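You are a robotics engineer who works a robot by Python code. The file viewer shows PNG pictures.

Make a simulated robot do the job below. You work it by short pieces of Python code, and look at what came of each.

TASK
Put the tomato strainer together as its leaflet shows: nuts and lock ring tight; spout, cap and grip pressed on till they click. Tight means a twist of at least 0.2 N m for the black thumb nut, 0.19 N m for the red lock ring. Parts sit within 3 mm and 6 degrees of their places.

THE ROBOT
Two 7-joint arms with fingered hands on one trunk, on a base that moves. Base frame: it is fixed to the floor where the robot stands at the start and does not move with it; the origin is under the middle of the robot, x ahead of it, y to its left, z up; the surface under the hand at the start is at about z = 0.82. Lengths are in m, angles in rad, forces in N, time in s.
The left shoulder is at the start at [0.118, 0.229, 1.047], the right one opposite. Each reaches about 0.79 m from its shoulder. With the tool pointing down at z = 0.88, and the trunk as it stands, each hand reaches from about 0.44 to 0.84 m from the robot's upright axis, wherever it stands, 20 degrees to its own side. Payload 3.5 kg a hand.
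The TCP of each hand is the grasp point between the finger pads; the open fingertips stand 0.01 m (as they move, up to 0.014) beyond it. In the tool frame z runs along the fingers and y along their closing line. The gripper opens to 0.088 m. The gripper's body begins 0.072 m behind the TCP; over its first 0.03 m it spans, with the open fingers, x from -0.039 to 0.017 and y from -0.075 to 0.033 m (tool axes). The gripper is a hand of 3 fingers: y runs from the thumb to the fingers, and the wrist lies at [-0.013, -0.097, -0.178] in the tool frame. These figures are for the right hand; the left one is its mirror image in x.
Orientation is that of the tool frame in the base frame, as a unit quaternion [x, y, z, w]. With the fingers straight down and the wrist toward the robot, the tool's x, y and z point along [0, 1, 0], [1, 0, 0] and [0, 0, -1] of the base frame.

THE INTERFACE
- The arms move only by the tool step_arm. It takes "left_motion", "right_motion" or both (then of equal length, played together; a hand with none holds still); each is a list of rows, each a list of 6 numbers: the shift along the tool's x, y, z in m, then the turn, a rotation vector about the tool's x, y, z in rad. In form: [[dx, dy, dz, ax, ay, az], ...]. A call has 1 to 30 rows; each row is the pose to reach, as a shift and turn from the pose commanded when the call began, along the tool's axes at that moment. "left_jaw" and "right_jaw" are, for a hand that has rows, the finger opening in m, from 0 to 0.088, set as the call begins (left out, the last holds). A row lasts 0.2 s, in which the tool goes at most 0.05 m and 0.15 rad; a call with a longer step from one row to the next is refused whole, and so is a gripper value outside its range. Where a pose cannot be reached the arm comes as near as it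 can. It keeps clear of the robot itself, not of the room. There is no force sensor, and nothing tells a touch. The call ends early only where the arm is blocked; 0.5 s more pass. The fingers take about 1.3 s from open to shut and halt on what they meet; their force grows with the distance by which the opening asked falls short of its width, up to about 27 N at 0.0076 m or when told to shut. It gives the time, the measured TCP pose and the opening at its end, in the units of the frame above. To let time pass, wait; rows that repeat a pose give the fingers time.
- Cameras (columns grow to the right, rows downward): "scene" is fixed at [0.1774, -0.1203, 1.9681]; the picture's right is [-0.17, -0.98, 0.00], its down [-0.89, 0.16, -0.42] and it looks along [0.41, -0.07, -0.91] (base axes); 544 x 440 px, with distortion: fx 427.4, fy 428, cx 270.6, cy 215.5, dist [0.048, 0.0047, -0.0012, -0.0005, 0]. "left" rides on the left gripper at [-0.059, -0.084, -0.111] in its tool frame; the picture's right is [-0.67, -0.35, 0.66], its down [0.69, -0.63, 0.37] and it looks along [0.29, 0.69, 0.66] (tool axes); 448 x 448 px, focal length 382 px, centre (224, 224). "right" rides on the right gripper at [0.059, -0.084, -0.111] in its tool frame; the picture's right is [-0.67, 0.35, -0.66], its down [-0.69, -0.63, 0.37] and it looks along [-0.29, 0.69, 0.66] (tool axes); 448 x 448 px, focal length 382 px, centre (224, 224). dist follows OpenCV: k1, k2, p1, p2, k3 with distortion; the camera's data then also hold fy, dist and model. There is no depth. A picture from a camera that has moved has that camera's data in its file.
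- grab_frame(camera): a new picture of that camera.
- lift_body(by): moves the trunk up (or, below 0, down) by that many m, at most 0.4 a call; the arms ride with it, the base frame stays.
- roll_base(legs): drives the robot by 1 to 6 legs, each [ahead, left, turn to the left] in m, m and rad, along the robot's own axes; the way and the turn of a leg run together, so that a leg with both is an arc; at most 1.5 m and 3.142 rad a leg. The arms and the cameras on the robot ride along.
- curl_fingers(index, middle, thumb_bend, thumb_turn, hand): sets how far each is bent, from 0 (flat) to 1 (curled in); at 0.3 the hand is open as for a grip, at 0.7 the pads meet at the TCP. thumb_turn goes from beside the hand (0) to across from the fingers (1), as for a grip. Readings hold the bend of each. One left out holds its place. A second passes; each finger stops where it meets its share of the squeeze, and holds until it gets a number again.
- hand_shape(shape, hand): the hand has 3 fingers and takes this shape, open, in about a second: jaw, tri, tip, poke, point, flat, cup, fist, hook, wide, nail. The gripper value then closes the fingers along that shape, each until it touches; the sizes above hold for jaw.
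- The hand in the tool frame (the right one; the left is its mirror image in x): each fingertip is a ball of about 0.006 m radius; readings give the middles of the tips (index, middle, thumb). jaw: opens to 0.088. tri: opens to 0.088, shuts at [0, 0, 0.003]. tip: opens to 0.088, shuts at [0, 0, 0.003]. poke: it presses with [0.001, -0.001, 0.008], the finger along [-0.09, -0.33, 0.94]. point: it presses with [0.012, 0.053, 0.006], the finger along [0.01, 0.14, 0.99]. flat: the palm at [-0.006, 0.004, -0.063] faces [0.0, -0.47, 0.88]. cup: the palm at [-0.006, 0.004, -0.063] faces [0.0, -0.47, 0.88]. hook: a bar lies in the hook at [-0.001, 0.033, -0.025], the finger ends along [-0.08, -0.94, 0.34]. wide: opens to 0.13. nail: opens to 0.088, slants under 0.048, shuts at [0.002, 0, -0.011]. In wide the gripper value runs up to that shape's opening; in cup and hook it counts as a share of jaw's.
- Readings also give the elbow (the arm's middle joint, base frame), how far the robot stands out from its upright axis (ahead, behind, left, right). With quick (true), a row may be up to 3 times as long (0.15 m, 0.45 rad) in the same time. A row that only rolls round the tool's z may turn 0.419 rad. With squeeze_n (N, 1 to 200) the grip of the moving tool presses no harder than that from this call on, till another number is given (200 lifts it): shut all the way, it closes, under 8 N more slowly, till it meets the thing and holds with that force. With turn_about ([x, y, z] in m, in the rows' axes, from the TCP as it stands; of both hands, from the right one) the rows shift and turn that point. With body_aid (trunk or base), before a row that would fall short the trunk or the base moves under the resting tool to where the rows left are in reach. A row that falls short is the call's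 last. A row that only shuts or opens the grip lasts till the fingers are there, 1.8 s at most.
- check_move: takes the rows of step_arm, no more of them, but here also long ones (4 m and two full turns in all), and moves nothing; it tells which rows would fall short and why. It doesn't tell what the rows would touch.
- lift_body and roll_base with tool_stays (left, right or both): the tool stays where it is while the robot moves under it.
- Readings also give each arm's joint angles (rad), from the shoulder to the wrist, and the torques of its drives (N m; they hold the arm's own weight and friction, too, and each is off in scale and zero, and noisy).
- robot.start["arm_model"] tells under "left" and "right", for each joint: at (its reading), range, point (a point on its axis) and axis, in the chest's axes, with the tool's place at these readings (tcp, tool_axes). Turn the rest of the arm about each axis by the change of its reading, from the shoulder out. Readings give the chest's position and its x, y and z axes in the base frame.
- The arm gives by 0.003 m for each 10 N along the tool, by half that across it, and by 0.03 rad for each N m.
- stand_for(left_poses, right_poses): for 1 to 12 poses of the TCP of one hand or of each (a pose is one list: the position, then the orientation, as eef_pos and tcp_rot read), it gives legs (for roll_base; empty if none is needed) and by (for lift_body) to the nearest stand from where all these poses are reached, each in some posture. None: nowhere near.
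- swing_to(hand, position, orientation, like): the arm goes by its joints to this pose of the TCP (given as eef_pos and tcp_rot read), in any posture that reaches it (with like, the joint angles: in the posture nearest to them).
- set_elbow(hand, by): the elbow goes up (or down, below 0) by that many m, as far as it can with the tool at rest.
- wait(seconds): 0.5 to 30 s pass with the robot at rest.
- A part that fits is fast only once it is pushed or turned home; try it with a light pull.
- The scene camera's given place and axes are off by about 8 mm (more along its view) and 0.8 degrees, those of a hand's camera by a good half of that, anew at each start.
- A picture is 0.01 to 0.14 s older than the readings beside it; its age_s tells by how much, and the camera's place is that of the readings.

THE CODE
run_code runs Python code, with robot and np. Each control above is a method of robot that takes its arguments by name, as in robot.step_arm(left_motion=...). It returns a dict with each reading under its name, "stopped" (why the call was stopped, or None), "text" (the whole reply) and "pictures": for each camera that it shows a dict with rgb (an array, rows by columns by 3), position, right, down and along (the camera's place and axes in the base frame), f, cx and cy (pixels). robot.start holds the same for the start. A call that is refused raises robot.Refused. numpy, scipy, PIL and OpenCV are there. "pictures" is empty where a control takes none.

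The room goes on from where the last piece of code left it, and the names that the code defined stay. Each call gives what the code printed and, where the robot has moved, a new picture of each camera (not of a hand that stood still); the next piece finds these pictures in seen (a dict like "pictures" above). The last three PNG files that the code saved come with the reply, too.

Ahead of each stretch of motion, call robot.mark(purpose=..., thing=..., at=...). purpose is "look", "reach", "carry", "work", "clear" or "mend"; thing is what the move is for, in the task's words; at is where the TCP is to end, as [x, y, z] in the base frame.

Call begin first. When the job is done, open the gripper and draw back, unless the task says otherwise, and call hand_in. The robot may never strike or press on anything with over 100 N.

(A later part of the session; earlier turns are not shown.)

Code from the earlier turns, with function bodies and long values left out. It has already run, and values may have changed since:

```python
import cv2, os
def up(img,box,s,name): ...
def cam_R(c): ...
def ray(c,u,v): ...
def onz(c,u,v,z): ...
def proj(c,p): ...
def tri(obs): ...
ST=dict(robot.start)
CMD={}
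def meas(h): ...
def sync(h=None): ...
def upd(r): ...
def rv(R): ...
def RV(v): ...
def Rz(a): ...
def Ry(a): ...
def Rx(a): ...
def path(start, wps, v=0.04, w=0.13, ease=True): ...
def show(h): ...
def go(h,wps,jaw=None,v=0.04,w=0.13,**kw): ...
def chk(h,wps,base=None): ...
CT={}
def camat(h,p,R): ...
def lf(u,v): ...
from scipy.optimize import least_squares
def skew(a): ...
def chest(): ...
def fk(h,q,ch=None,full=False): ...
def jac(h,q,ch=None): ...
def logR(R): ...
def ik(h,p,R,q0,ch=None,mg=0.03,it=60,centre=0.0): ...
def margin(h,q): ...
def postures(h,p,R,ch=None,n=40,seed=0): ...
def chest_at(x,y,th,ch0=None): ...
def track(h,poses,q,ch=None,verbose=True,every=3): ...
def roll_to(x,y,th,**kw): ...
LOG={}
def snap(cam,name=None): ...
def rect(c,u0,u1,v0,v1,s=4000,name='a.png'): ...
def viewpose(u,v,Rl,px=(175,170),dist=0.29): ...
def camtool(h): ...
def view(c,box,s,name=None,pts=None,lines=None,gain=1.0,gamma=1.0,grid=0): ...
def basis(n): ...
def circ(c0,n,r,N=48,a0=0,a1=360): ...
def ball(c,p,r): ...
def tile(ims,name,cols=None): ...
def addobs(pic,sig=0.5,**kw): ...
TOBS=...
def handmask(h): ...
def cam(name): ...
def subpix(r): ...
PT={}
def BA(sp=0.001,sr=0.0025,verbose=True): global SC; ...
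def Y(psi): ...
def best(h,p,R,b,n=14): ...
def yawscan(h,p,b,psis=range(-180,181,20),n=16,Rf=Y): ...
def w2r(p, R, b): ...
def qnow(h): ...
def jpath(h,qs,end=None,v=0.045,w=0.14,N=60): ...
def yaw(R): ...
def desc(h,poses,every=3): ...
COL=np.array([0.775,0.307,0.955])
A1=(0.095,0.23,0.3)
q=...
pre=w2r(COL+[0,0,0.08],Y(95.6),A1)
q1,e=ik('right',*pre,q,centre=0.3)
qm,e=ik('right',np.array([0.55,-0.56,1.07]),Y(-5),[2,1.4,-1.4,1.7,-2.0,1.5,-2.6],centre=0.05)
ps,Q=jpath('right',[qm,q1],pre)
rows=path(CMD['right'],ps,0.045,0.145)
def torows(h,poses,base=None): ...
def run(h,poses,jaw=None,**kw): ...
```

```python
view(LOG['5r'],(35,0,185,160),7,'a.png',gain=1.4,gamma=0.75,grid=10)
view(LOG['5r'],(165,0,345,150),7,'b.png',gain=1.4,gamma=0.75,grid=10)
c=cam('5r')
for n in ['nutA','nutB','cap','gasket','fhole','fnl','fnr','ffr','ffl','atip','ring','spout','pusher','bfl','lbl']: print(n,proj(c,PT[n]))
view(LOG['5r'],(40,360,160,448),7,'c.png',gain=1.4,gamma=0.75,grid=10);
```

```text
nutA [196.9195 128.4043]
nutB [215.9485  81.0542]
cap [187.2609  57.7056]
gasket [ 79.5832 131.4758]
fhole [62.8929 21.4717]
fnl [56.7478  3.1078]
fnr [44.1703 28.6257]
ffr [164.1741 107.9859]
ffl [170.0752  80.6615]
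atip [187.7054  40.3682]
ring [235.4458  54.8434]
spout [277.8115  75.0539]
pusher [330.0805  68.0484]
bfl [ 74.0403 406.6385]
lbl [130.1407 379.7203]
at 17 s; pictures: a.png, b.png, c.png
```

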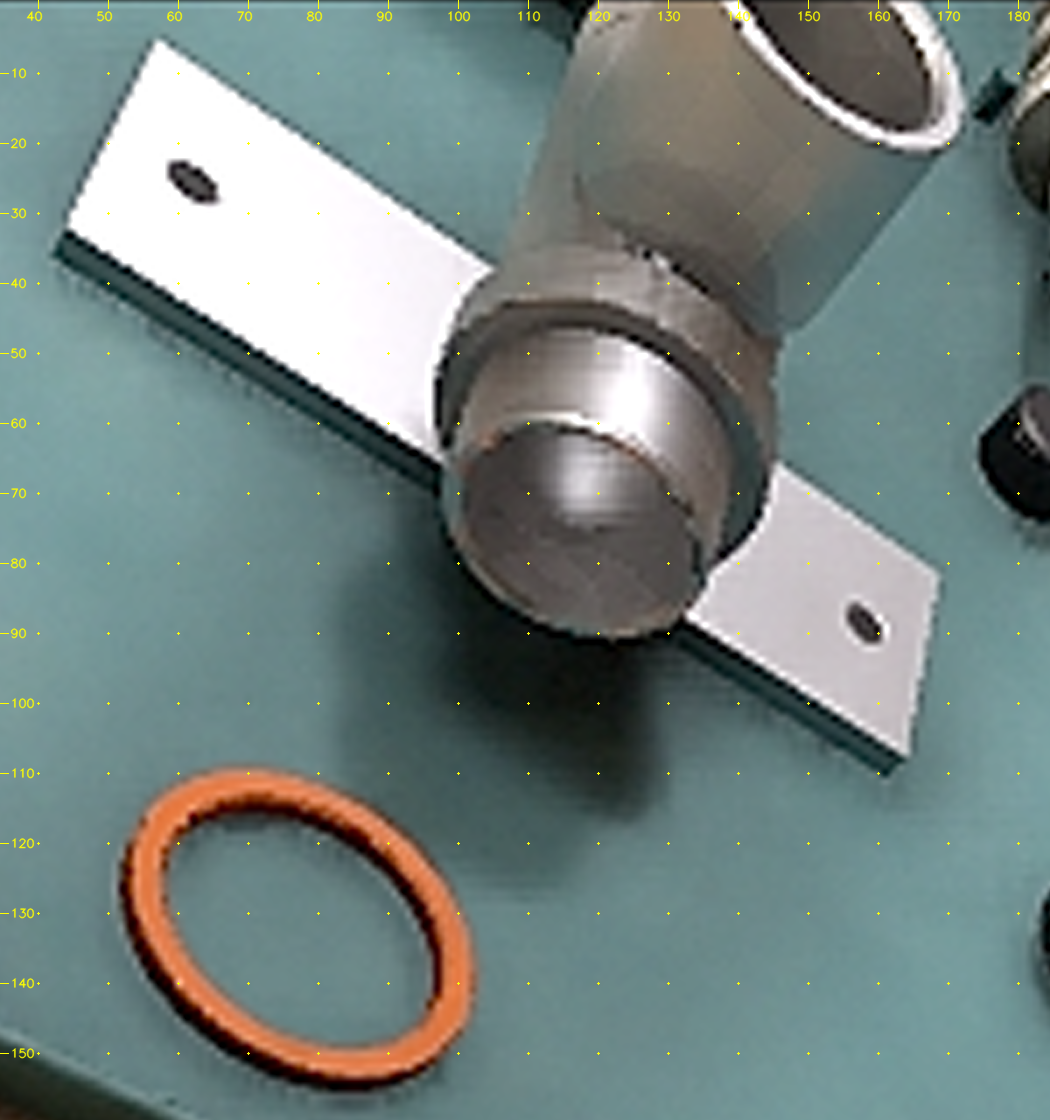

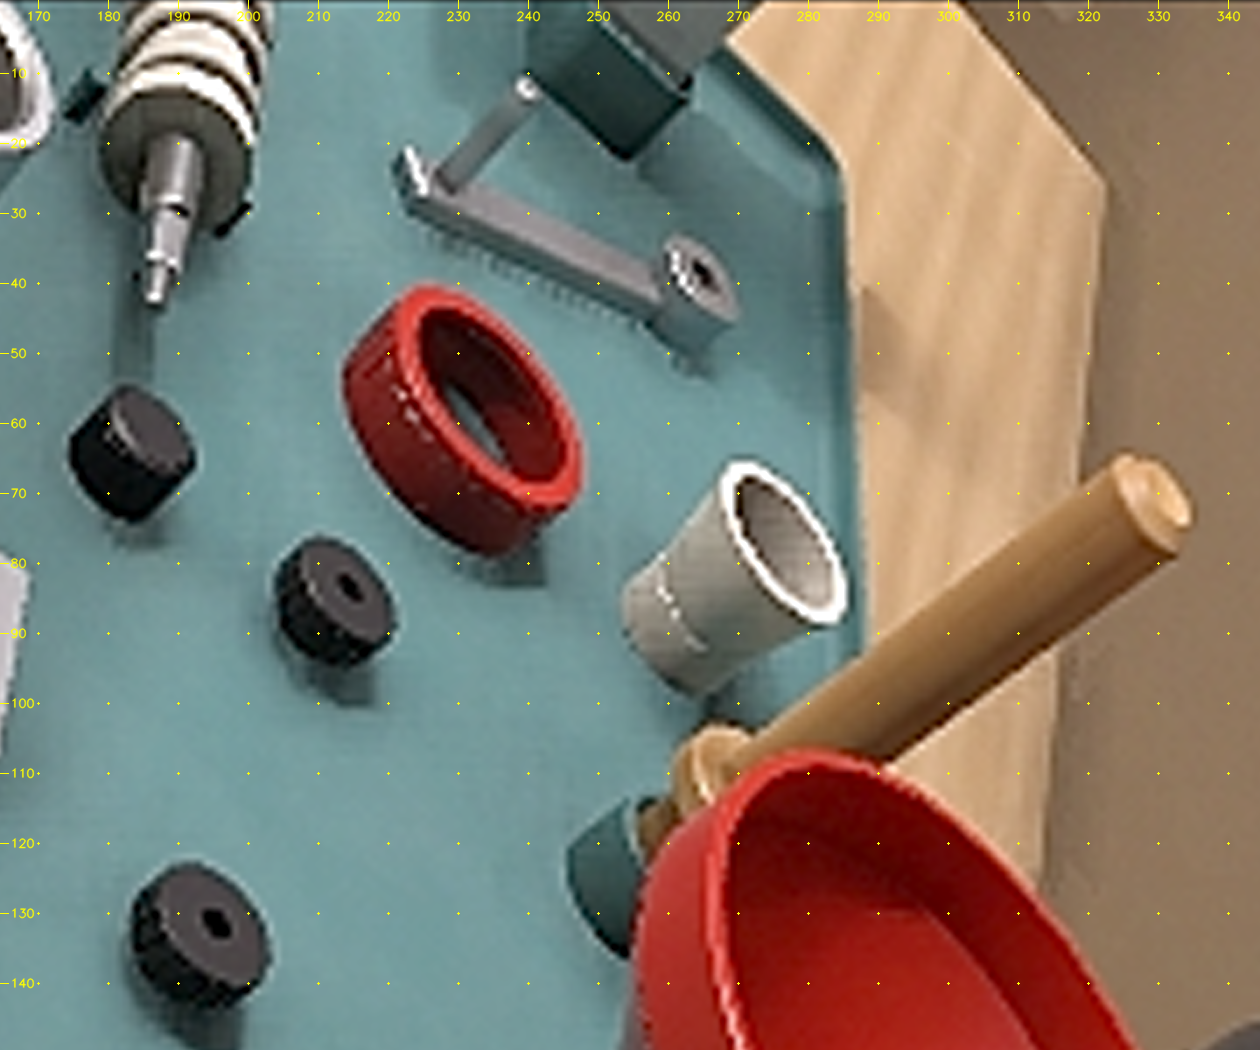

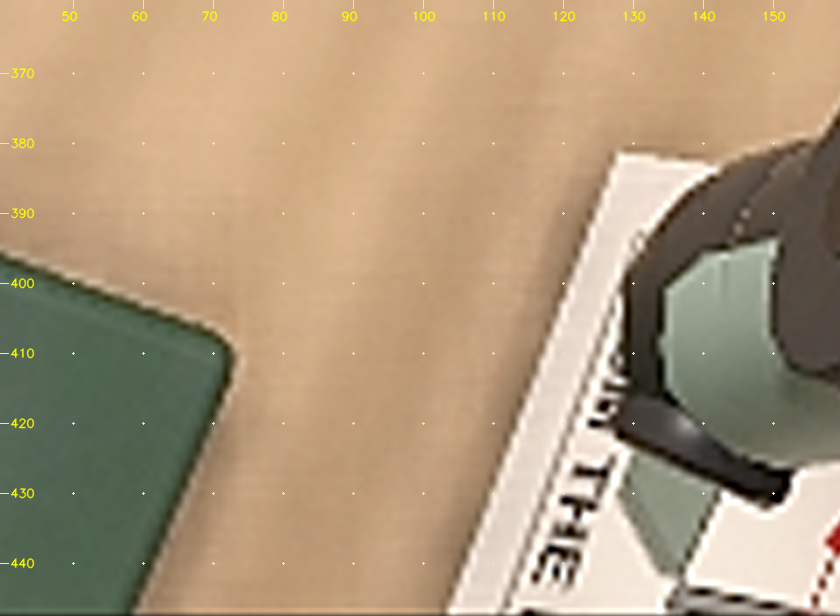

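```python
addobs('5r',0.5,nutA=(195.4,131.3),nutB=(214.4,83.4),cap=(186.3,60.8),gasket=(77.8,131.4),fhole=(62.1,25.5),fnl=(57.2,4.8),fnr=(43.8,32),ffr=(164.3,107.3),ffl=(169,81.5),atip=(186.6,42.3),ring=(234.4,56.4),spout=(276.4,77),pusher=(329.3,70.8),lbl=(128,381.3),fhole2=(158,88.4),crankhole=(264.6,38.6))
addobs('5r',1.0,bfl=(74,409.5)); addobs('4s',0.5,fhole2=(221.3,231.6),crankhole=(111.5,198.6))
BA()
c=cam('5r')
for uv in [(322,26),(302,0),(314,120)]: print(uv,onz(c,*uv,0.822))
view(LOG['0l'],(0,300,200,448),5,'a.png',gain=1.5,gamma=0.7,grid=20); view(LOG['1l'],(0,300,200,448),5,'b.png',gain=1.5,gamma=0.7,grid=20);
```

```text
cost 58.0 dof 243
left dt [-3.7  7.5  2.5] +- [1.  1.2 1.1] dr [0.39 0.1  0.13] +- [0.19 0.18 0.17]
right dt [-0.3  0.6 -1.4] +- [0.7 0.9 0.8] dr [-0.01 -0.1   0.48] +- [0.16 0.14 0.14]
scene dt [-2.7 -3.3  8.3] +- [4.  3.4 3.1] dr [ 0.28  0.37 -0.48] +- [0.15 0.21 0.12]
0l [ 0.3  0.1 -0.7] [0.03 0.07 0.01]
0r [-0.3 -0.1 -0.4] [-0.01  0.07 -0.02]
1l [-0.2 -0.3  0.1] [ 0.01  0.02 -0.01]
1r [-0.3 -0.4 -0.5] [-0.07  0.07 -0.05]
5r [-0.   0.2  0.5] [ 0.07 -0.06  0.02]
v0 [ 0.1  0.1 -0.5] [-0.03  0.02  0.03]
v1 [0.3 0.8 0.8] [ 0.11 -0.07 -0.01]
v2 [ 0.1 -0.3  0.4] [ 0.01 -0.04 -0.03]
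atip [0.6748 0.0423 0.8461] [1.8 1.4 2.2]
bfl [ 0.682 -0.436  0.829] [1.4 0.8 1.9]
bfr [ 0.6449 -0.7605  0.8314] [3.7 3.9 6. ]
cap [0.6836 0.0108 0.8425] [1.7 1.4 2.1]
crankhole [0.8211 0.2372 0.8444] [2.6 2.7 3. ]
cupring [ 0.5958 -0.4613  0.8361] [2.1 0.9 3.6]
ffl [ 0.6722 -0.0401  0.834 ] [1.6 1.2 2. ]
ffr [ 0.6763 -0.089   0.8334] [1.6 1.3 2. ]
fhole [ 0.5382 -0.0773  0.8338] [1.4 1.2 2. ]
fhole2 [ 0.6616 -0.0653  0.8337] [1.6 1.8 2.3]
fnl [ 0.5228 -0.0537  0.8331] [1.4 1.1 1.9]
fnr [ 0.5278 -0.103   0.8329] [1.4 1.1 1.9]
gasket [ 0.5995 -0.1944  0.8306] [1.3 1.  1.7]
htop [ 0.5986 -0.0717  0.925 ] [1.7 1.  1.8]
lbl [ 0.7231 -0.406   0.8263] [1.4 0.8 1.9]
ltl [ 0.8712 -0.4251  1.087 ] [2.6 1.4 2. ]
nutA [ 0.7232 -0.1007  0.8425] [1.6 1.1 1.9]
nutB [0.7355 0.012  0.8429] [1.9 1.4 2.1]
pusher [0.8298 0.0065 0.9743] [2.  1.4 1.8]
ring [0.7588 0.1037 0.8465] [2.1 1.7 2.4]
sock [ 0.5724 -0.668   0.8654] [3.5 3.4 6.6]
spout [0.8362 0.1082 0.8676] [2.3 1.8 2.4]
w1 [0.8598 0.1748 0.8281] [3.7 2.3 4.2]
(322, 26) [1.0428 0.607  0.822 ]
(302, 0) [0.9567 0.6251 0.822 ]
(314, 120) [0.9977 0.1763 0.822 ]
at 17 s; pictures: a.png, b.png
```

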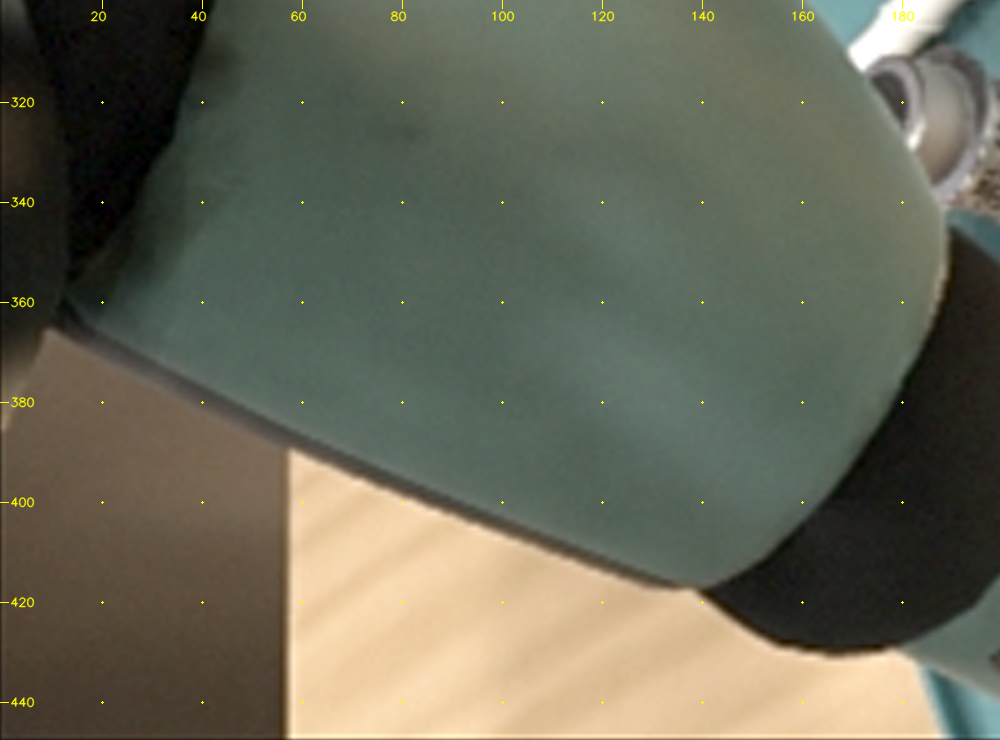

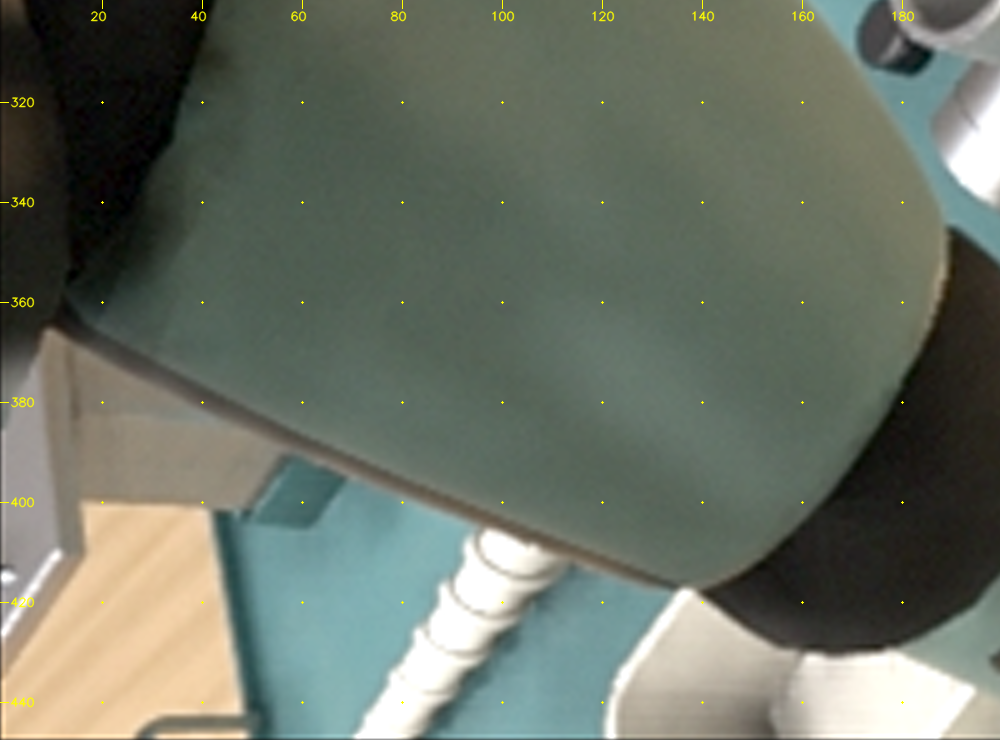

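```python
robot.mark(purpose='reach',thing='column',at=[0.775,0.307,1.035])
roll_to(0.112,0.10,0.5); show('right')
snap('right','6r');snap('left','6l');snap('scene','6s')
view(LOG['6r'],(0,150,260,448),4.5,'a.png',gain=1.2,gamma=0.8,grid=20);
```

```text
base [0.1085, 0.0968, 0.509] stands [0.708, 0.252, 0.422, 0.365] t 19.0
right t 19.0 pos [0.7587 0.31   1.038 ] err [0. 0. 0.] rot err [0. 0. 0.] gap 0.0738 
   q [1.845, 0.648, -0.445, 0.789, -2.435, 2.196, 1.578] tau [13.02, 5.08, 2.15, 2.43, 0.27, -0.06, -0.01]
at 19 s; pictures: scene, right, left, a.png
```

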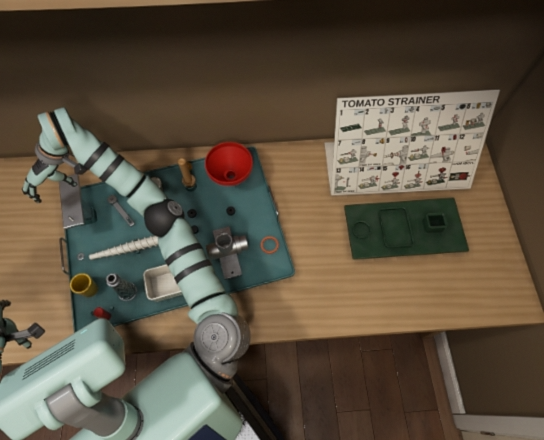

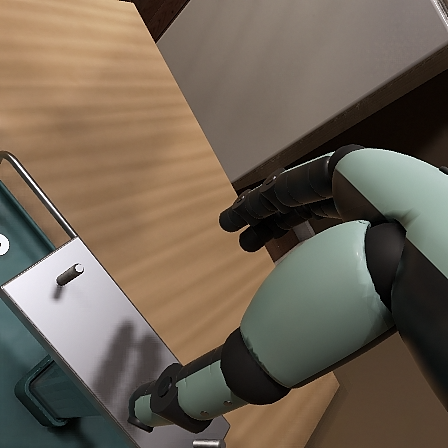

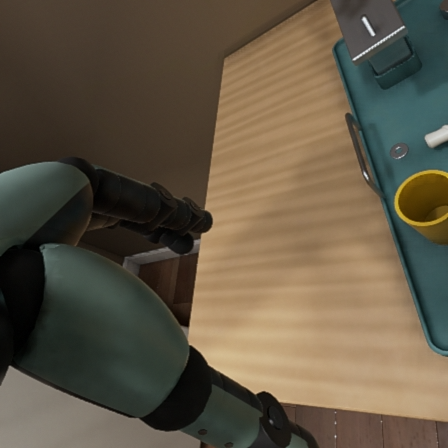

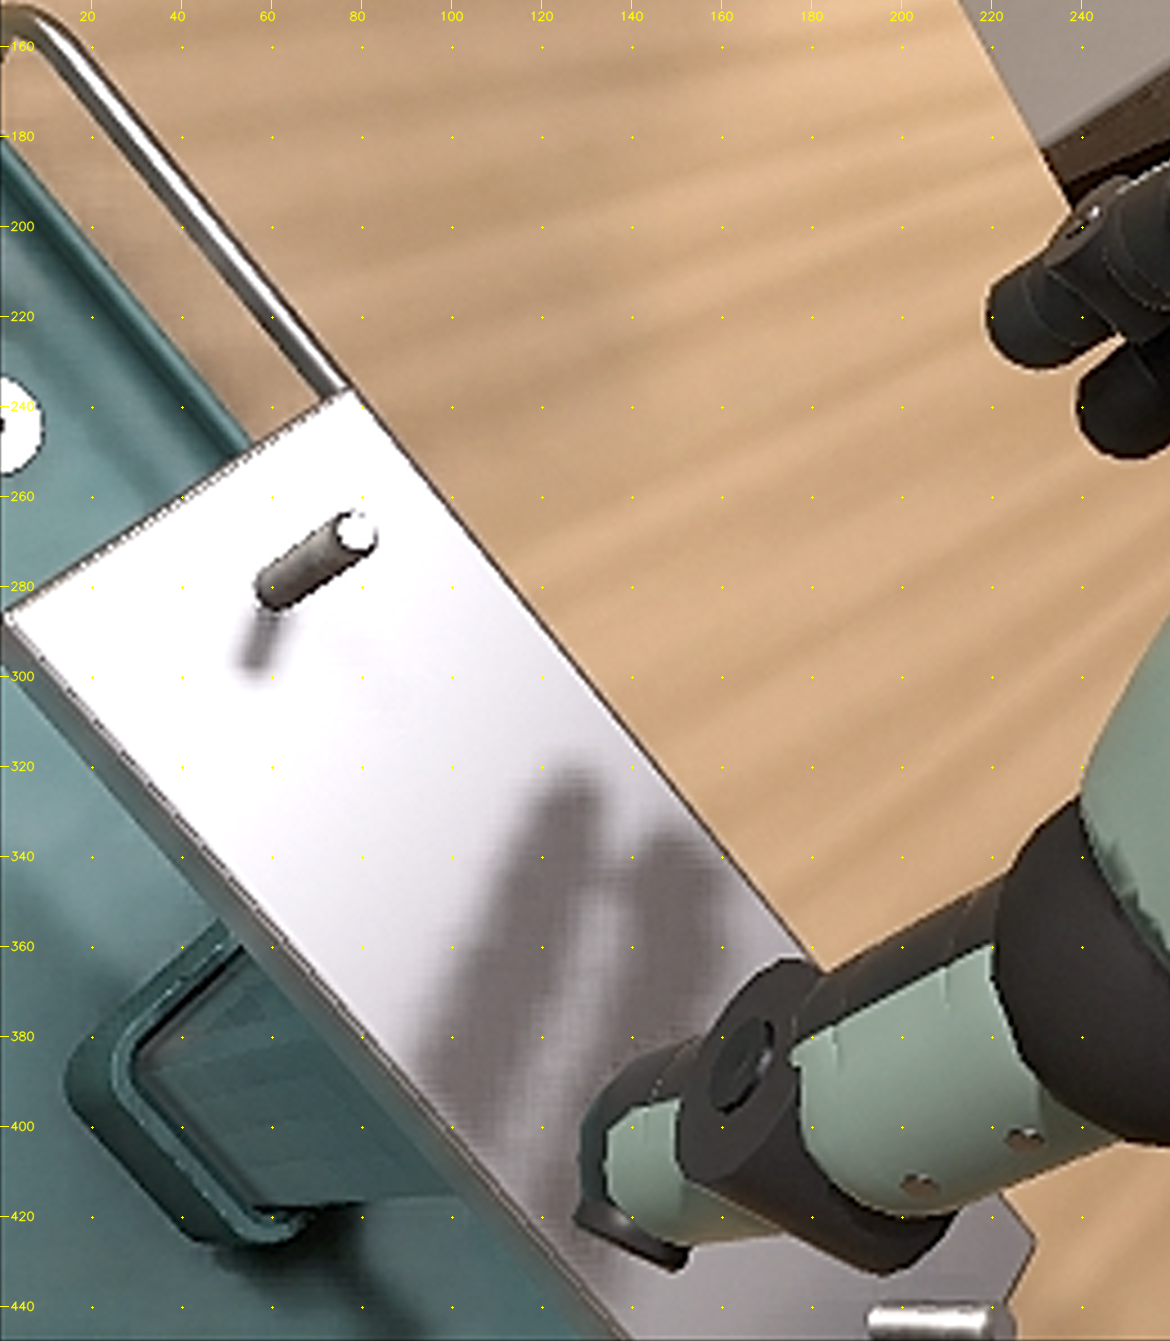

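```python
view(LOG['6l'],(320,0,448,170),7,'a.png',gain=1.3,gamma=0.8,grid=10)
view(LOG['6r'],(0,220,110,310),10,'b.png',grid=10);
```

```text
at 19 s; pictures: a.png, b.png
```

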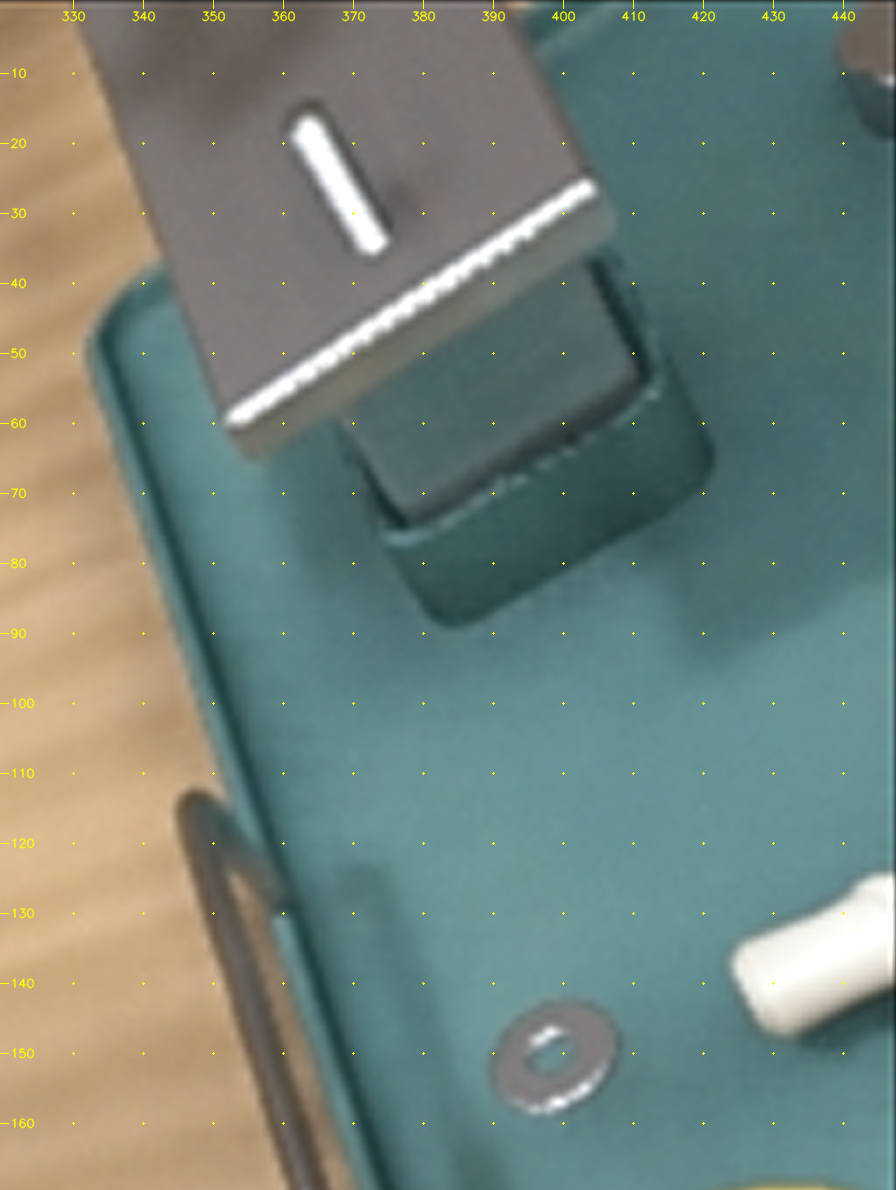

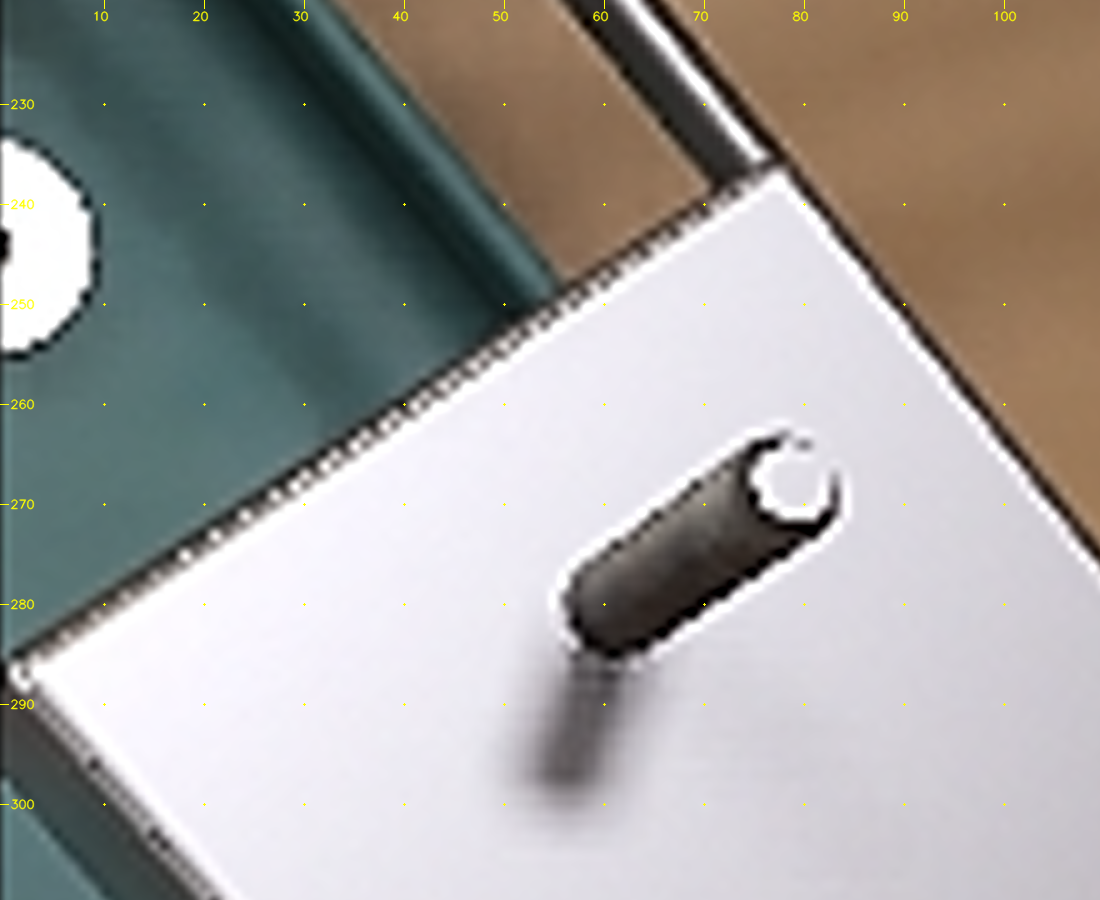

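```python
addobs('6r',0.5,cnr=(0.3,286.3),cnl=(77.6,235.4),cfl=(229.7,426.3),stop=(79,267.5),sbase=(61,280.3),w2=(-1.3,244.2))
addobs('6l',0.6,cnr=(404.8,25.5),cnl=(351.5,59.7),stop=(363.3,16),sbase=(373.2,34.5),w2=(398.6,150.1))
addobs('4s',0.5,cnr=(83.5,222.7),cnl=(63.1,227.6),cfl=(58,177.8),stop=(69,217),sbase=(72.3,220),w2=(80.4,255.9))
TOBS+= [('right',(0.0048,0.0429,0.0033),230.3,220,1.0),('right',(-0.009,0.043,0.0033),250.3,240,1.0)]
BA(verbose=False)
for n in ['cnr','cnl','cfl','stop','sbase','w2','fhole','fhole2']: print(n,PT[n])
d=PT['cfl']-PT['cnl']; print(np.linalg.norm(d),np.degrees(np.arctan2(d[1],d[0]))); d=PT['cnl']-PT['cnr']; print(np.linalg.norm(d),np.degrees(np.arctan2(d[1],d[0])))
print((PT['cfl']+PT['cnr'])/2, LOG['6r']['tool'][0],LOG['6r']['tool_ba'][0],yaw(LOG['6r']['tool'][1]),yaw(LOG['6r']['tool_ba'][1]),LOG['6r']['tool'][1][:,2],LOG['6r']['tool_ba'][1][:,2])
```

```text
cost 74.5 dof 263
left dt [-4.2  7.1  2.5] +- [0.9 1.1 0.9] dr [0.38 0.3  0.12] +- [0.17 0.15 0.15]
right dt [-0.6  0.5 -1.7] +- [0.6 0.8 0.7] dr [ 0.04 -0.01  0.47] +- [0.15 0.13 0.12]
scene dt [-2.8 -4.4 11.2] +- [3.7 3.2 2.3] dr [ 0.39  0.41 -0.49] +- [0.13 0.2  0.09]
cnr [0.7083 0.282  0.943 ]
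cnl [0.7036 0.3321 0.9431]
cfl [0.8638 0.3521 0.9333]
stop [0.7211 0.3089 0.9665]
sbase [0.7212 0.3091 0.9422]
w2 [0.6672 0.3369 0.827 ]
fhole [ 0.5382 -0.0761  0.8337]
fhole2 [ 0.662  -0.064   0.8334]
0.16172335164985832 7.146912473307909
0.05031775574248487 95.36443144755812
[0.7861 0.3171 0.9381] [0.7587 0.31   1.038 ] [0.7588 0.3097 1.0381] 107.36168409530335 107.39935117240029 [ 0.002   0.0003 -1.    ] [ 0.0019 -0.0014 -1.    ]
at 19 s; pictures: none, as the robot has not moved
```

```python
from scipy.ndimage import map_coordinates, gaussian_filter
def seg(a,b,n=20,t0=0.0,t1=1.0): return np.array(a)+(np.array(b)-np.array(a))*np.linspace(t0,t1,n)[:,None]
def edges(c,uv,rng,pol=None,thr=4,mask=None):
    img=gaussian_filter(np.sqrt(c['rgb'].astype(float)*255),(0.6,0.6,0)); t=np.gradient(uv,axis=0); t/=np.linalg.norm(t,axis=1)[:,None]+1e-12; n=np.c_[t[:,1],-t[:,0]]
    s=np.arange(-rng-0.5,rng+0.51,0.125); G=0
    for o in (-0.8,0,0.8):
        Q=uv[:,None,:]+s[None,:,None]*n[:,None,:]+o*t[:,None,:]
        G=G+np.stack([map_coordinates(img[...,k],[Q[...,1],Q[...,0]],order=1,mode='nearest') for k in range(3)],-1)/3
    D=G[:,8:]-G[:,:-8]; s=s[4:-4]
    Sg=np.sqrt((D**2).mean(-1)) if pol is None else D@np.array(pol,float)
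    k=np.argmax(Sg*np.exp(-0.25*(s/rng)**2),1); st=Sg[np.arange(len(k)),k]; H,W=img.shape[:2]
    ok=(st>thr)&(k>0)&(k<len(s)-1)&(uv[:,0]>1)&(uv[:,0]<W-2)&(uv[:,1]>1)&(uv[:,1]<H-2)
    e=uv+s[k][:,None]*n
    if mask is not None: ok&=mask[np.clip(e[:,1].round().astype(int),0,H-1),np.clip(e[:,0].round().astype(int),0,W-1)]==0
    return e,n,ok
def efit(cams,model,x0,sig,rngs=(4,2.5,1.5),masks=None,extra=None,thr=4,es=0.7):
    # model(x,i,c)-> list of 3D polylines (or (polyline,pol)) for camera i
    x0=np.array(x0,float); sig=np.array(sig,float); x=x0.copy()
    def cur(x): return [[(proj(c,l[0] if isinstance(l,tuple) else l),l[1] if isinstance(l,tuple) else None) for l in model(x,i,c)] for i,c in enumerate(cams)]
    for rg in rngs:
        E=[[edges(c,uv,rg,pol,thr,None if masks is None else masks[i]) for uv,pol in cs] for i,(c,cs) in enumerate(zip(cams,cur(x)))]
        def res(z):
            x=x0+z*sig; r=[((uv-e)*n).sum(1)[ok]/es for cs,Es in zip(cur(x),E) for (uv,_),(e,n,ok) in zip(cs,Es)]
            r=np.concatenate(r); r=np.sign(r)*np.sqrt(np.log1p(r*r))
            return np.r_[r,z,extra(x) if extra else []]
        so=least_squares(res,(x-x0)/sig,x_scale='jac',max_nfev=40); x=x0+so.x*sig
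    sd=np.sqrt(np.diag(np.linalg.inv(so.jac.T@so.jac)))*sig
    global LAST; LAST=[(c,[uv for uv,_ in cs],np.vstack([e[ok] for e,n,ok in Es]) if Es else np.zeros((0,2))) for c,cs,Es in zip(cams,cur(x),E)]
    print('fit',x.round(4),'\n sd',sd.round(4),'n',len(so.fun),'rms %.2f'%np.sqrt(np.mean(so.fun**2))); return x
def showfit(name='a.png',size=640,pad=12,gain=1.3,gamma=0.75,extra=None,cols=2):
    ims=[]
    for i,(c,ls,e) in enumerate(LAST):
        if not ls: continue
        al=np.vstack(ls); H,W=c['rgb'].shape[:2]; lo=np.clip(al.min(0),0,[W,H])-pad; hi=np.clip(al.max(0),0,[W,H])+pad; m=(lo+hi)/2; d=(hi-lo).max()/2
        ls=ls+([(proj(c,l),2) for l in extra] if extra else [])
        ims.append(view(c,(m[0]-d,m[1]-d,m[0]+d,m[1]+d),size/(2*d),None,e,ls,gain,gamma,grid=10 if d<60 else 20))
    tile(ims,name,min(len(ims),cols))
def mplate(x,i,c):
    R=Rz(x[3]); P_=lambda a,b:x[:3]+R@np.array([a*x[4]/2,b*x[5]/2,0])
    L=[seg(P_(-1,-1),P_(-1,1),12,.1,.9),seg(P_(-1,1),P_(1,1),30,.05,.95),seg(P_(1,1),P_(1,-1),12,.1,.9),seg(P_(1,-1),P_(-1,-1),30,.05,.95)]
    return [L,[L[0],L[1]],L][i]
m=np.zeros((448,448),np.uint8); cv2.fillPoly(m,[np.array([(125,390),(170,355),(260,330),(260,400),(222,416),(200,436),(125,436)])],1); m[436:,188:224]=1
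x=efit([cam('6r'),cam('6l'),cam('4s')],mplate,[0.783,0.3143,0.943,5.4,0.154,0.05],[.005,.005,.003,2,.005,.002],masks=[m,None,None]); showfit()
```

```text
fit [0.784  0.3157 0.9412 5.6659 0.1565 0.0503] 
 sd [0.0002 0.0001 0.0003 0.1141 0.0004 0.0001] n 177 rms 0.53
at 19 s; pictures: a.png
```

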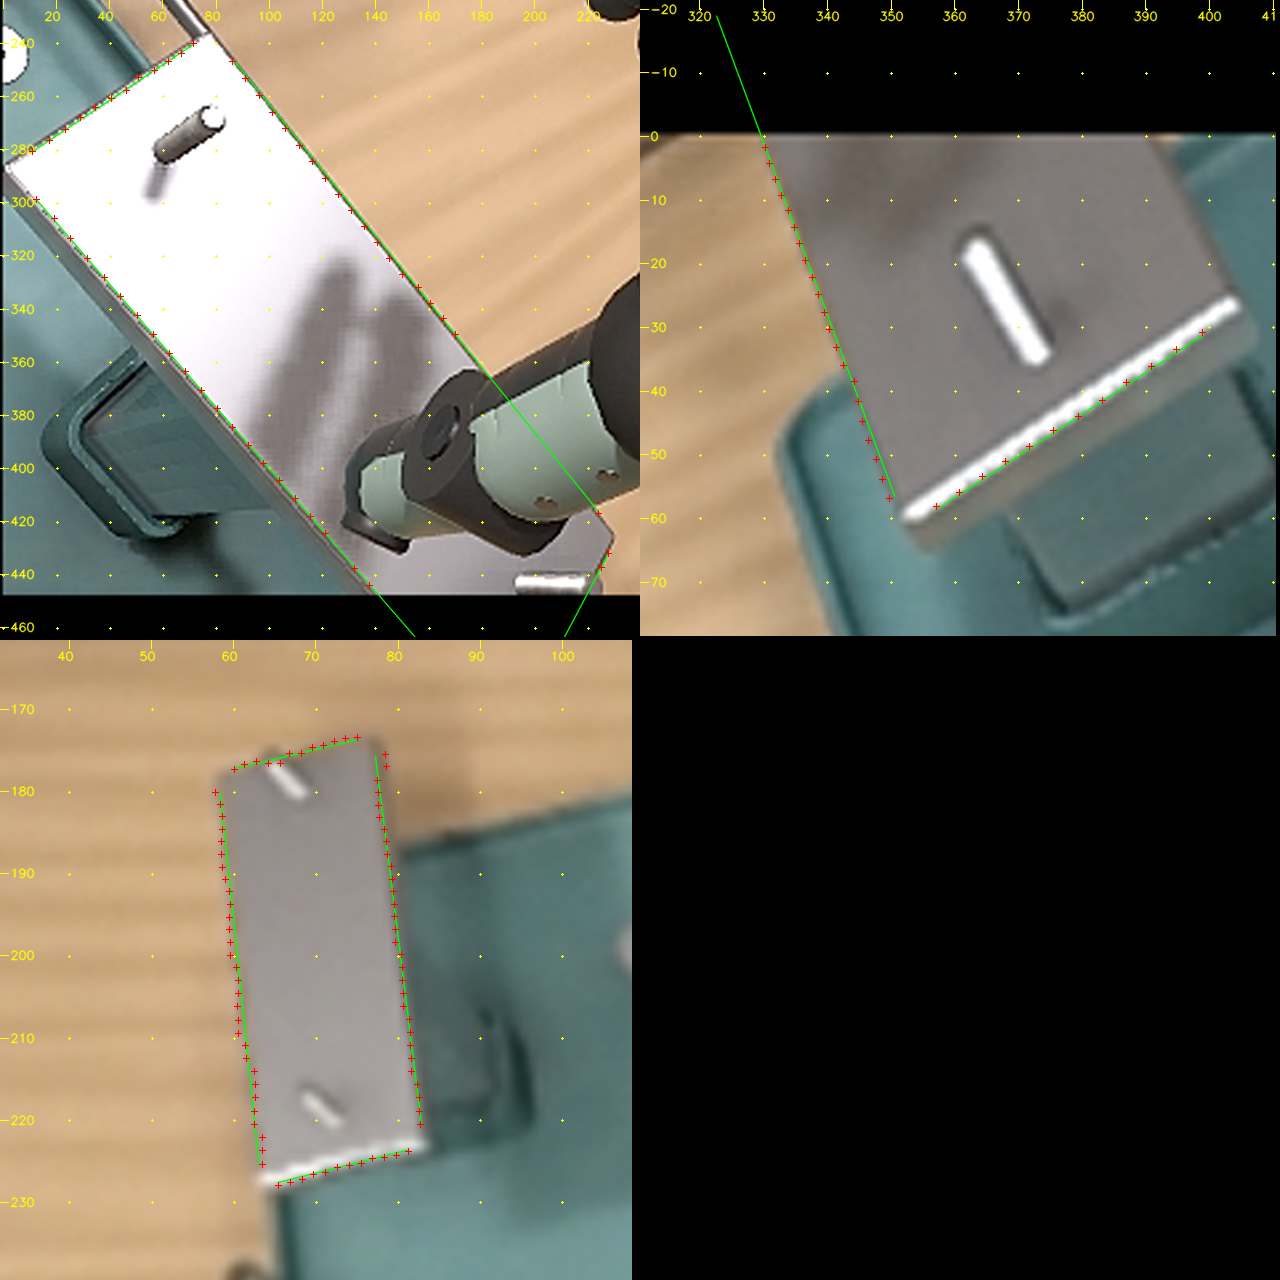

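```python
COLP=x.copy()
Rg=Y(95.67); pg=np.array([0.784,0.3157,0.940])+Rg@[0.001,0,0]
robot.mark(purpose='reach',thing='column',at=pg.tolist())
wp=[(pg+[0,0,0.035],Rg),(pg,Rg)]
print(robot.check_move(right_motion=torows('right',wp))['text'])
go('right',wp,v=0.025); c=snap('right','7r'); print(ST['right_fingertips'])
def drawplate(x):
    return mplate(x,0,None)
view(c,(0,0,448,448),2.5,'a.png',lines=[proj(cam('7r'),l) for l in drawplate(COLP)],grid=20);
```

```text
every row is in reach
right fingertips at the last pose, as now bent (base frame): [[0.774, 0.36, 0.936], [0.788, 0.361, 0.936], [0.788, 0.274, 0.937]]
right t 21.1 pos [0.7828 0.3173 0.9403] err [-0.2049  1.6988  0.3   ] rot err [-0.3545  0.2118  0.4037] gap 0.0738 
   q [1.606, 0.635, -0.405, 0.963, -2.431, 1.93, 1.869] tau [12.73, 6.22, 2.84, 2.61, 0.23, -0.07, 0.06]
[[0.0046, 0.0431, 0.0036], [-0.0089, 0.0428, 0.0031], [0.0001, -0.0446, 0.0025]]
at 21 s; pictures: scene, right, a.png
```

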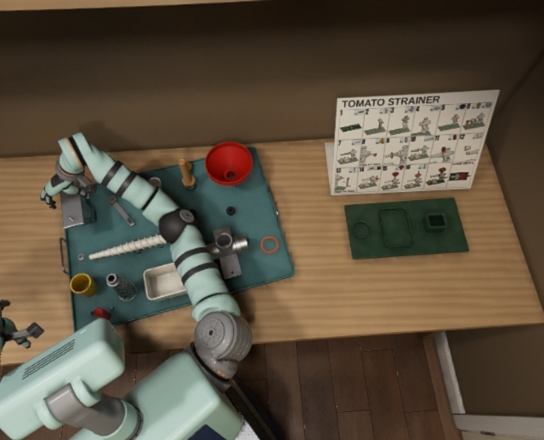

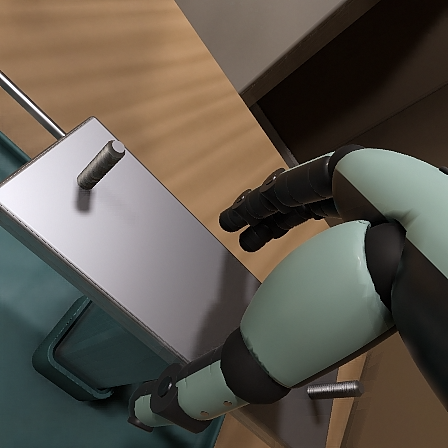

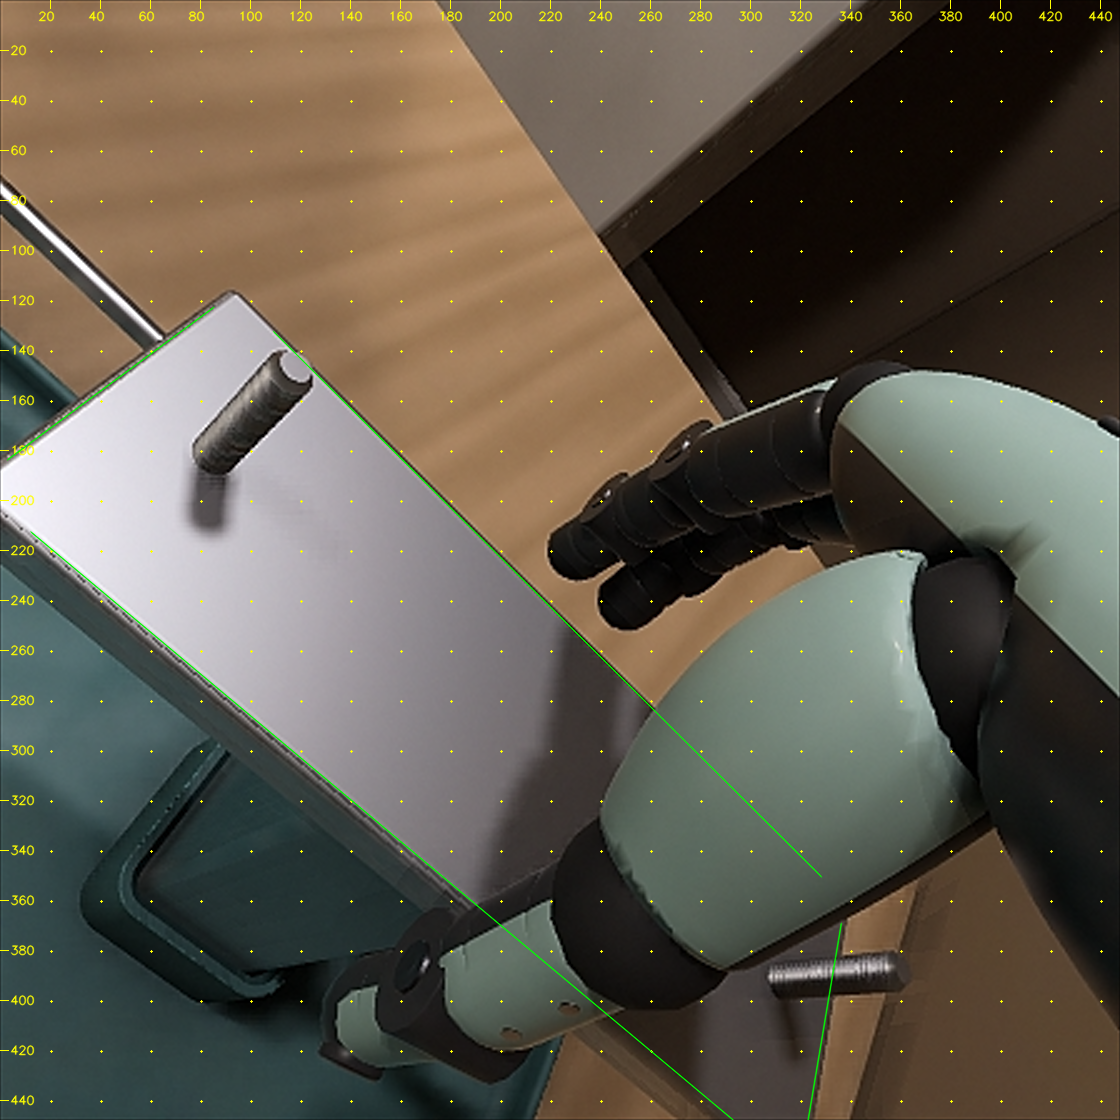

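```python
def grip(h,jaw,n=1,**kw):
    r=run(h,[CMD[h]]*n,jaw,**kw); show(h); print('tips',ST[h+'_fingertips'],'bend',ST[h+'_bend']); return r
def rel(h,d,R=None): return (CMD[h][0]+np.array(d,float),CMD[h][1] if R is None else R)
robot.mark(purpose='reach',thing='column',at=pg.tolist())
grip('right',0.0); snap('right','8r')
if 0.043<ST['right_finger_gap']<0.055:
    robot.mark(purpose='carry',thing='column',at=[0.76,0.30,1.03])
    go('right',[rel('right',[0,0,0.04]),rel('right',[-0.025,-0.015,0.09])],v=0.02)
    snap('right','9r'); snap('left','9l'); print(ST['right_fingertips'])
view(LOG['9r'],(0,0,448,448),2.5,'a.png',grid=20,gain=1.2,gamma=0.8);
```

```text
right t 22.8 pos [0.7829 0.3168 0.9402] err [-0.1049  1.1988  0.2   ] rot err [-0.3545  0.2118  0.4037] gap 0.0454 
   q [1.606, 0.635, -0.405, 0.963, -2.431, 1.93, 1.869] tau [13.01, 6.42, 2.57, 2.48, 0.38, -0.19, 0.07]
tips [[0.0045, 0.0262, 0.0026], [-0.0092, 0.0264, 0.0027], [0.0, -0.0318, 0.003]] bend [0.51, 0.51, 0.48, 1.0]
right t 24.5 pos [0.7603 0.304  1.0275] err [ 2.2951  3.3988 -2.5   ] rot err [-0.1144 -0.0057 -0.3972] gap 0.039 
   q [1.744, 0.721, -0.442, 1.033, -2.405, 2.077, 1.929] tau [14.7, 6.29, 4.22, 2.07, 0.59, -0.18, 0.09]
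[[0.0043, 0.0258, 0.0028], [-0.0096, 0.0267, 0.0029], [-0.0017, -0.0314, 0.002]]
at 25 s; pictures: scene, right, a.png
```

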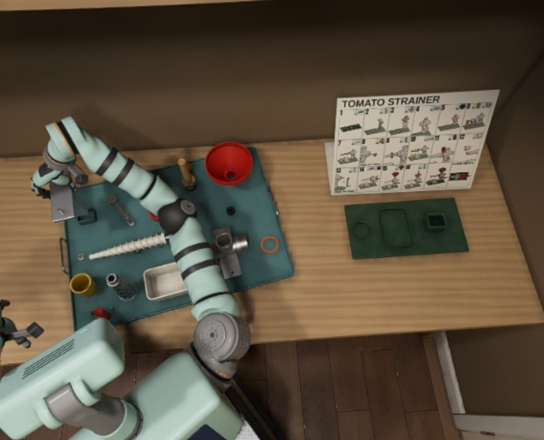

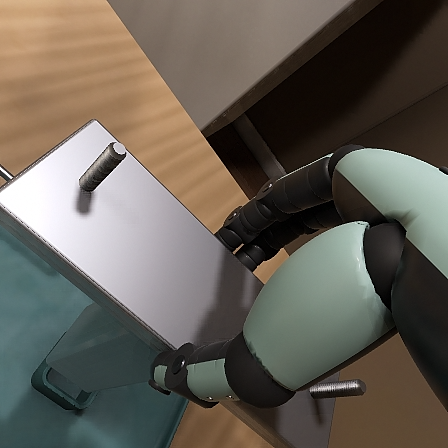

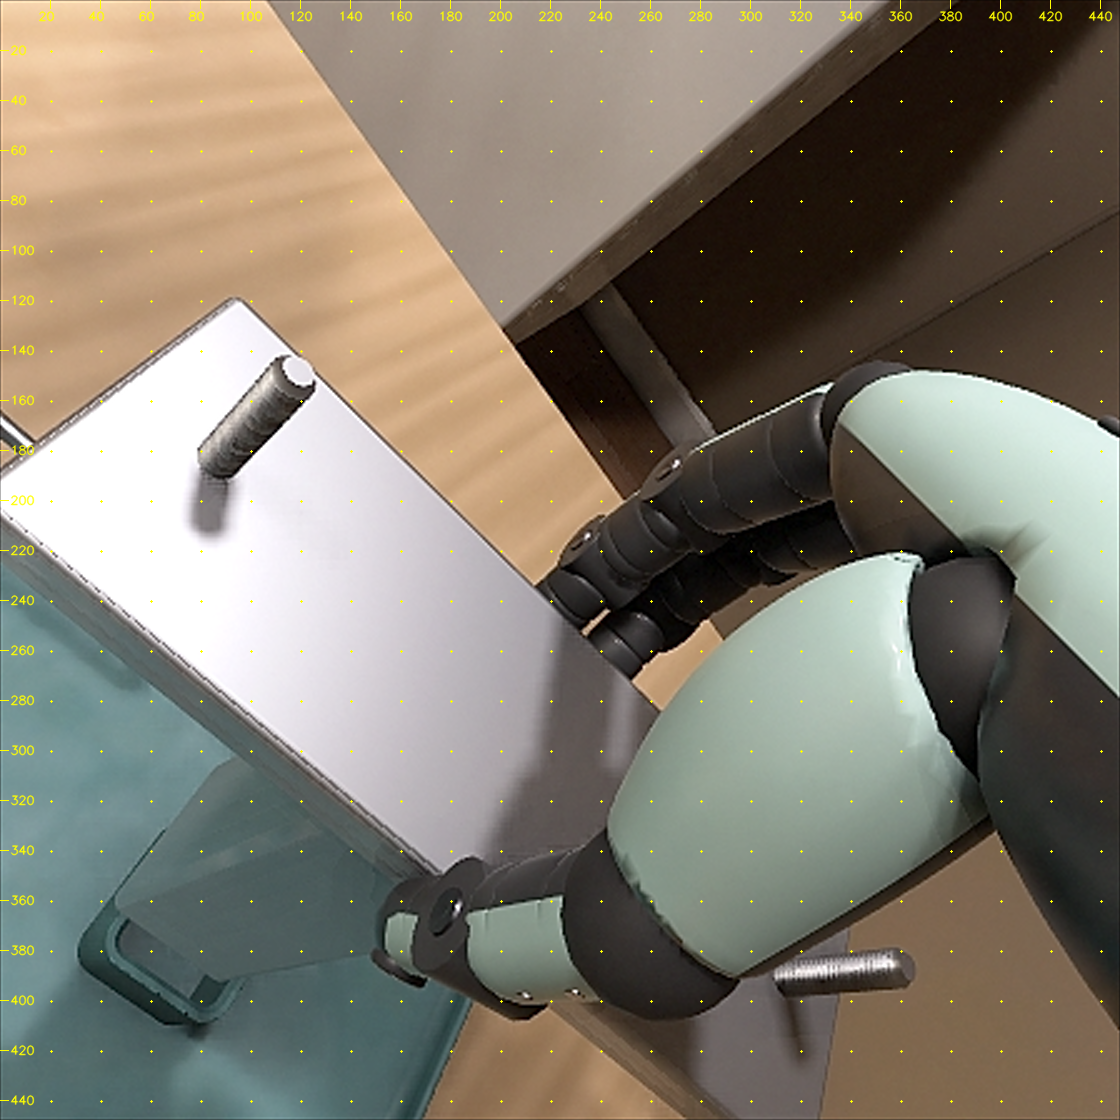

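```python
def intool(name):
    c=dict(LOG[name]); t,R=CT[c['hand']]; c['position']=t; c['right'],c['down'],c['along']=R.T; return c
def T_(x): return np.array(x[:3]),RV(x[3:6])
view(LOG['9r'],(20,290,170,420),8,'a.png',grid=10,gain=1.8,gamma=0.8)
M=(0.08,-0.18,0.0); SOCK=np.array([0.572,-0.668,0.865])
q=qnow('right'); ch=chest_at(*M)
for z in (0.94,1.0,1.05,1.1):
    q,e=ik('right',np.r_[SOCK[:2],z],Y(83.7),[2.1,1.2,-1.6,0.8,-1.5,2.3,0.8],ch,centre=0.3); print(z,q.round(2),round(e,4))
for psi in (140,150,165):
    q,e=ik('right',np.array([0.6,-0.071,0.91]),Y(psi),[2.1,1.2,-1.6,0.8,-1.5,2.3,0.8],ch,centre=0.3); print(psi,q.round(2),round(e,4))
    q,e=ik('right',np.r_[SOCK[:2],1.07],Y(psi-191),[2.2,1.5,-1.5,1.7,-2.4,1.9,-2.5],ch,centre=0.3); print(psi-191,q.round(2),round(e,4))
```

```text
0.94 [ 1.72  1.76 -1.45  1.19 -1.31  2.    0.87] 0.0001
1.0 [ 1.92  1.73 -1.49  1.09 -1.48  2.23  0.81] 0.0001
1.05 [ 2.13  1.67 -1.58  0.96 -1.66  2.46  0.7 ] 0.0
1.1 [ 2.42  1.56 -1.9   0.75 -1.79  2.71  0.45] 0.0001
140 [ 2.06  0.32 -1.41  0.85 -1.31  1.85  1.07] 0.0001
-51 [ 2.01  1.89 -1.19  1.82 -2.56  2.2  -2.74] 0.0
150 [ 2.1   0.21 -1.48  0.67 -1.34  2.06  0.75] 0.0001
-41 [ 1.66  1.94 -0.85  1.81 -2.38  2.02 -2.81] 0.0
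165 [ 2.15 -0.04 -1.71  0.2  -1.56  2.58  0.01] 0.003
-26 [ 0.94  2.18 -0.35  1.75 -1.82  1.51 -2.88] 0.0
at 25 s; pictures: a.png
```

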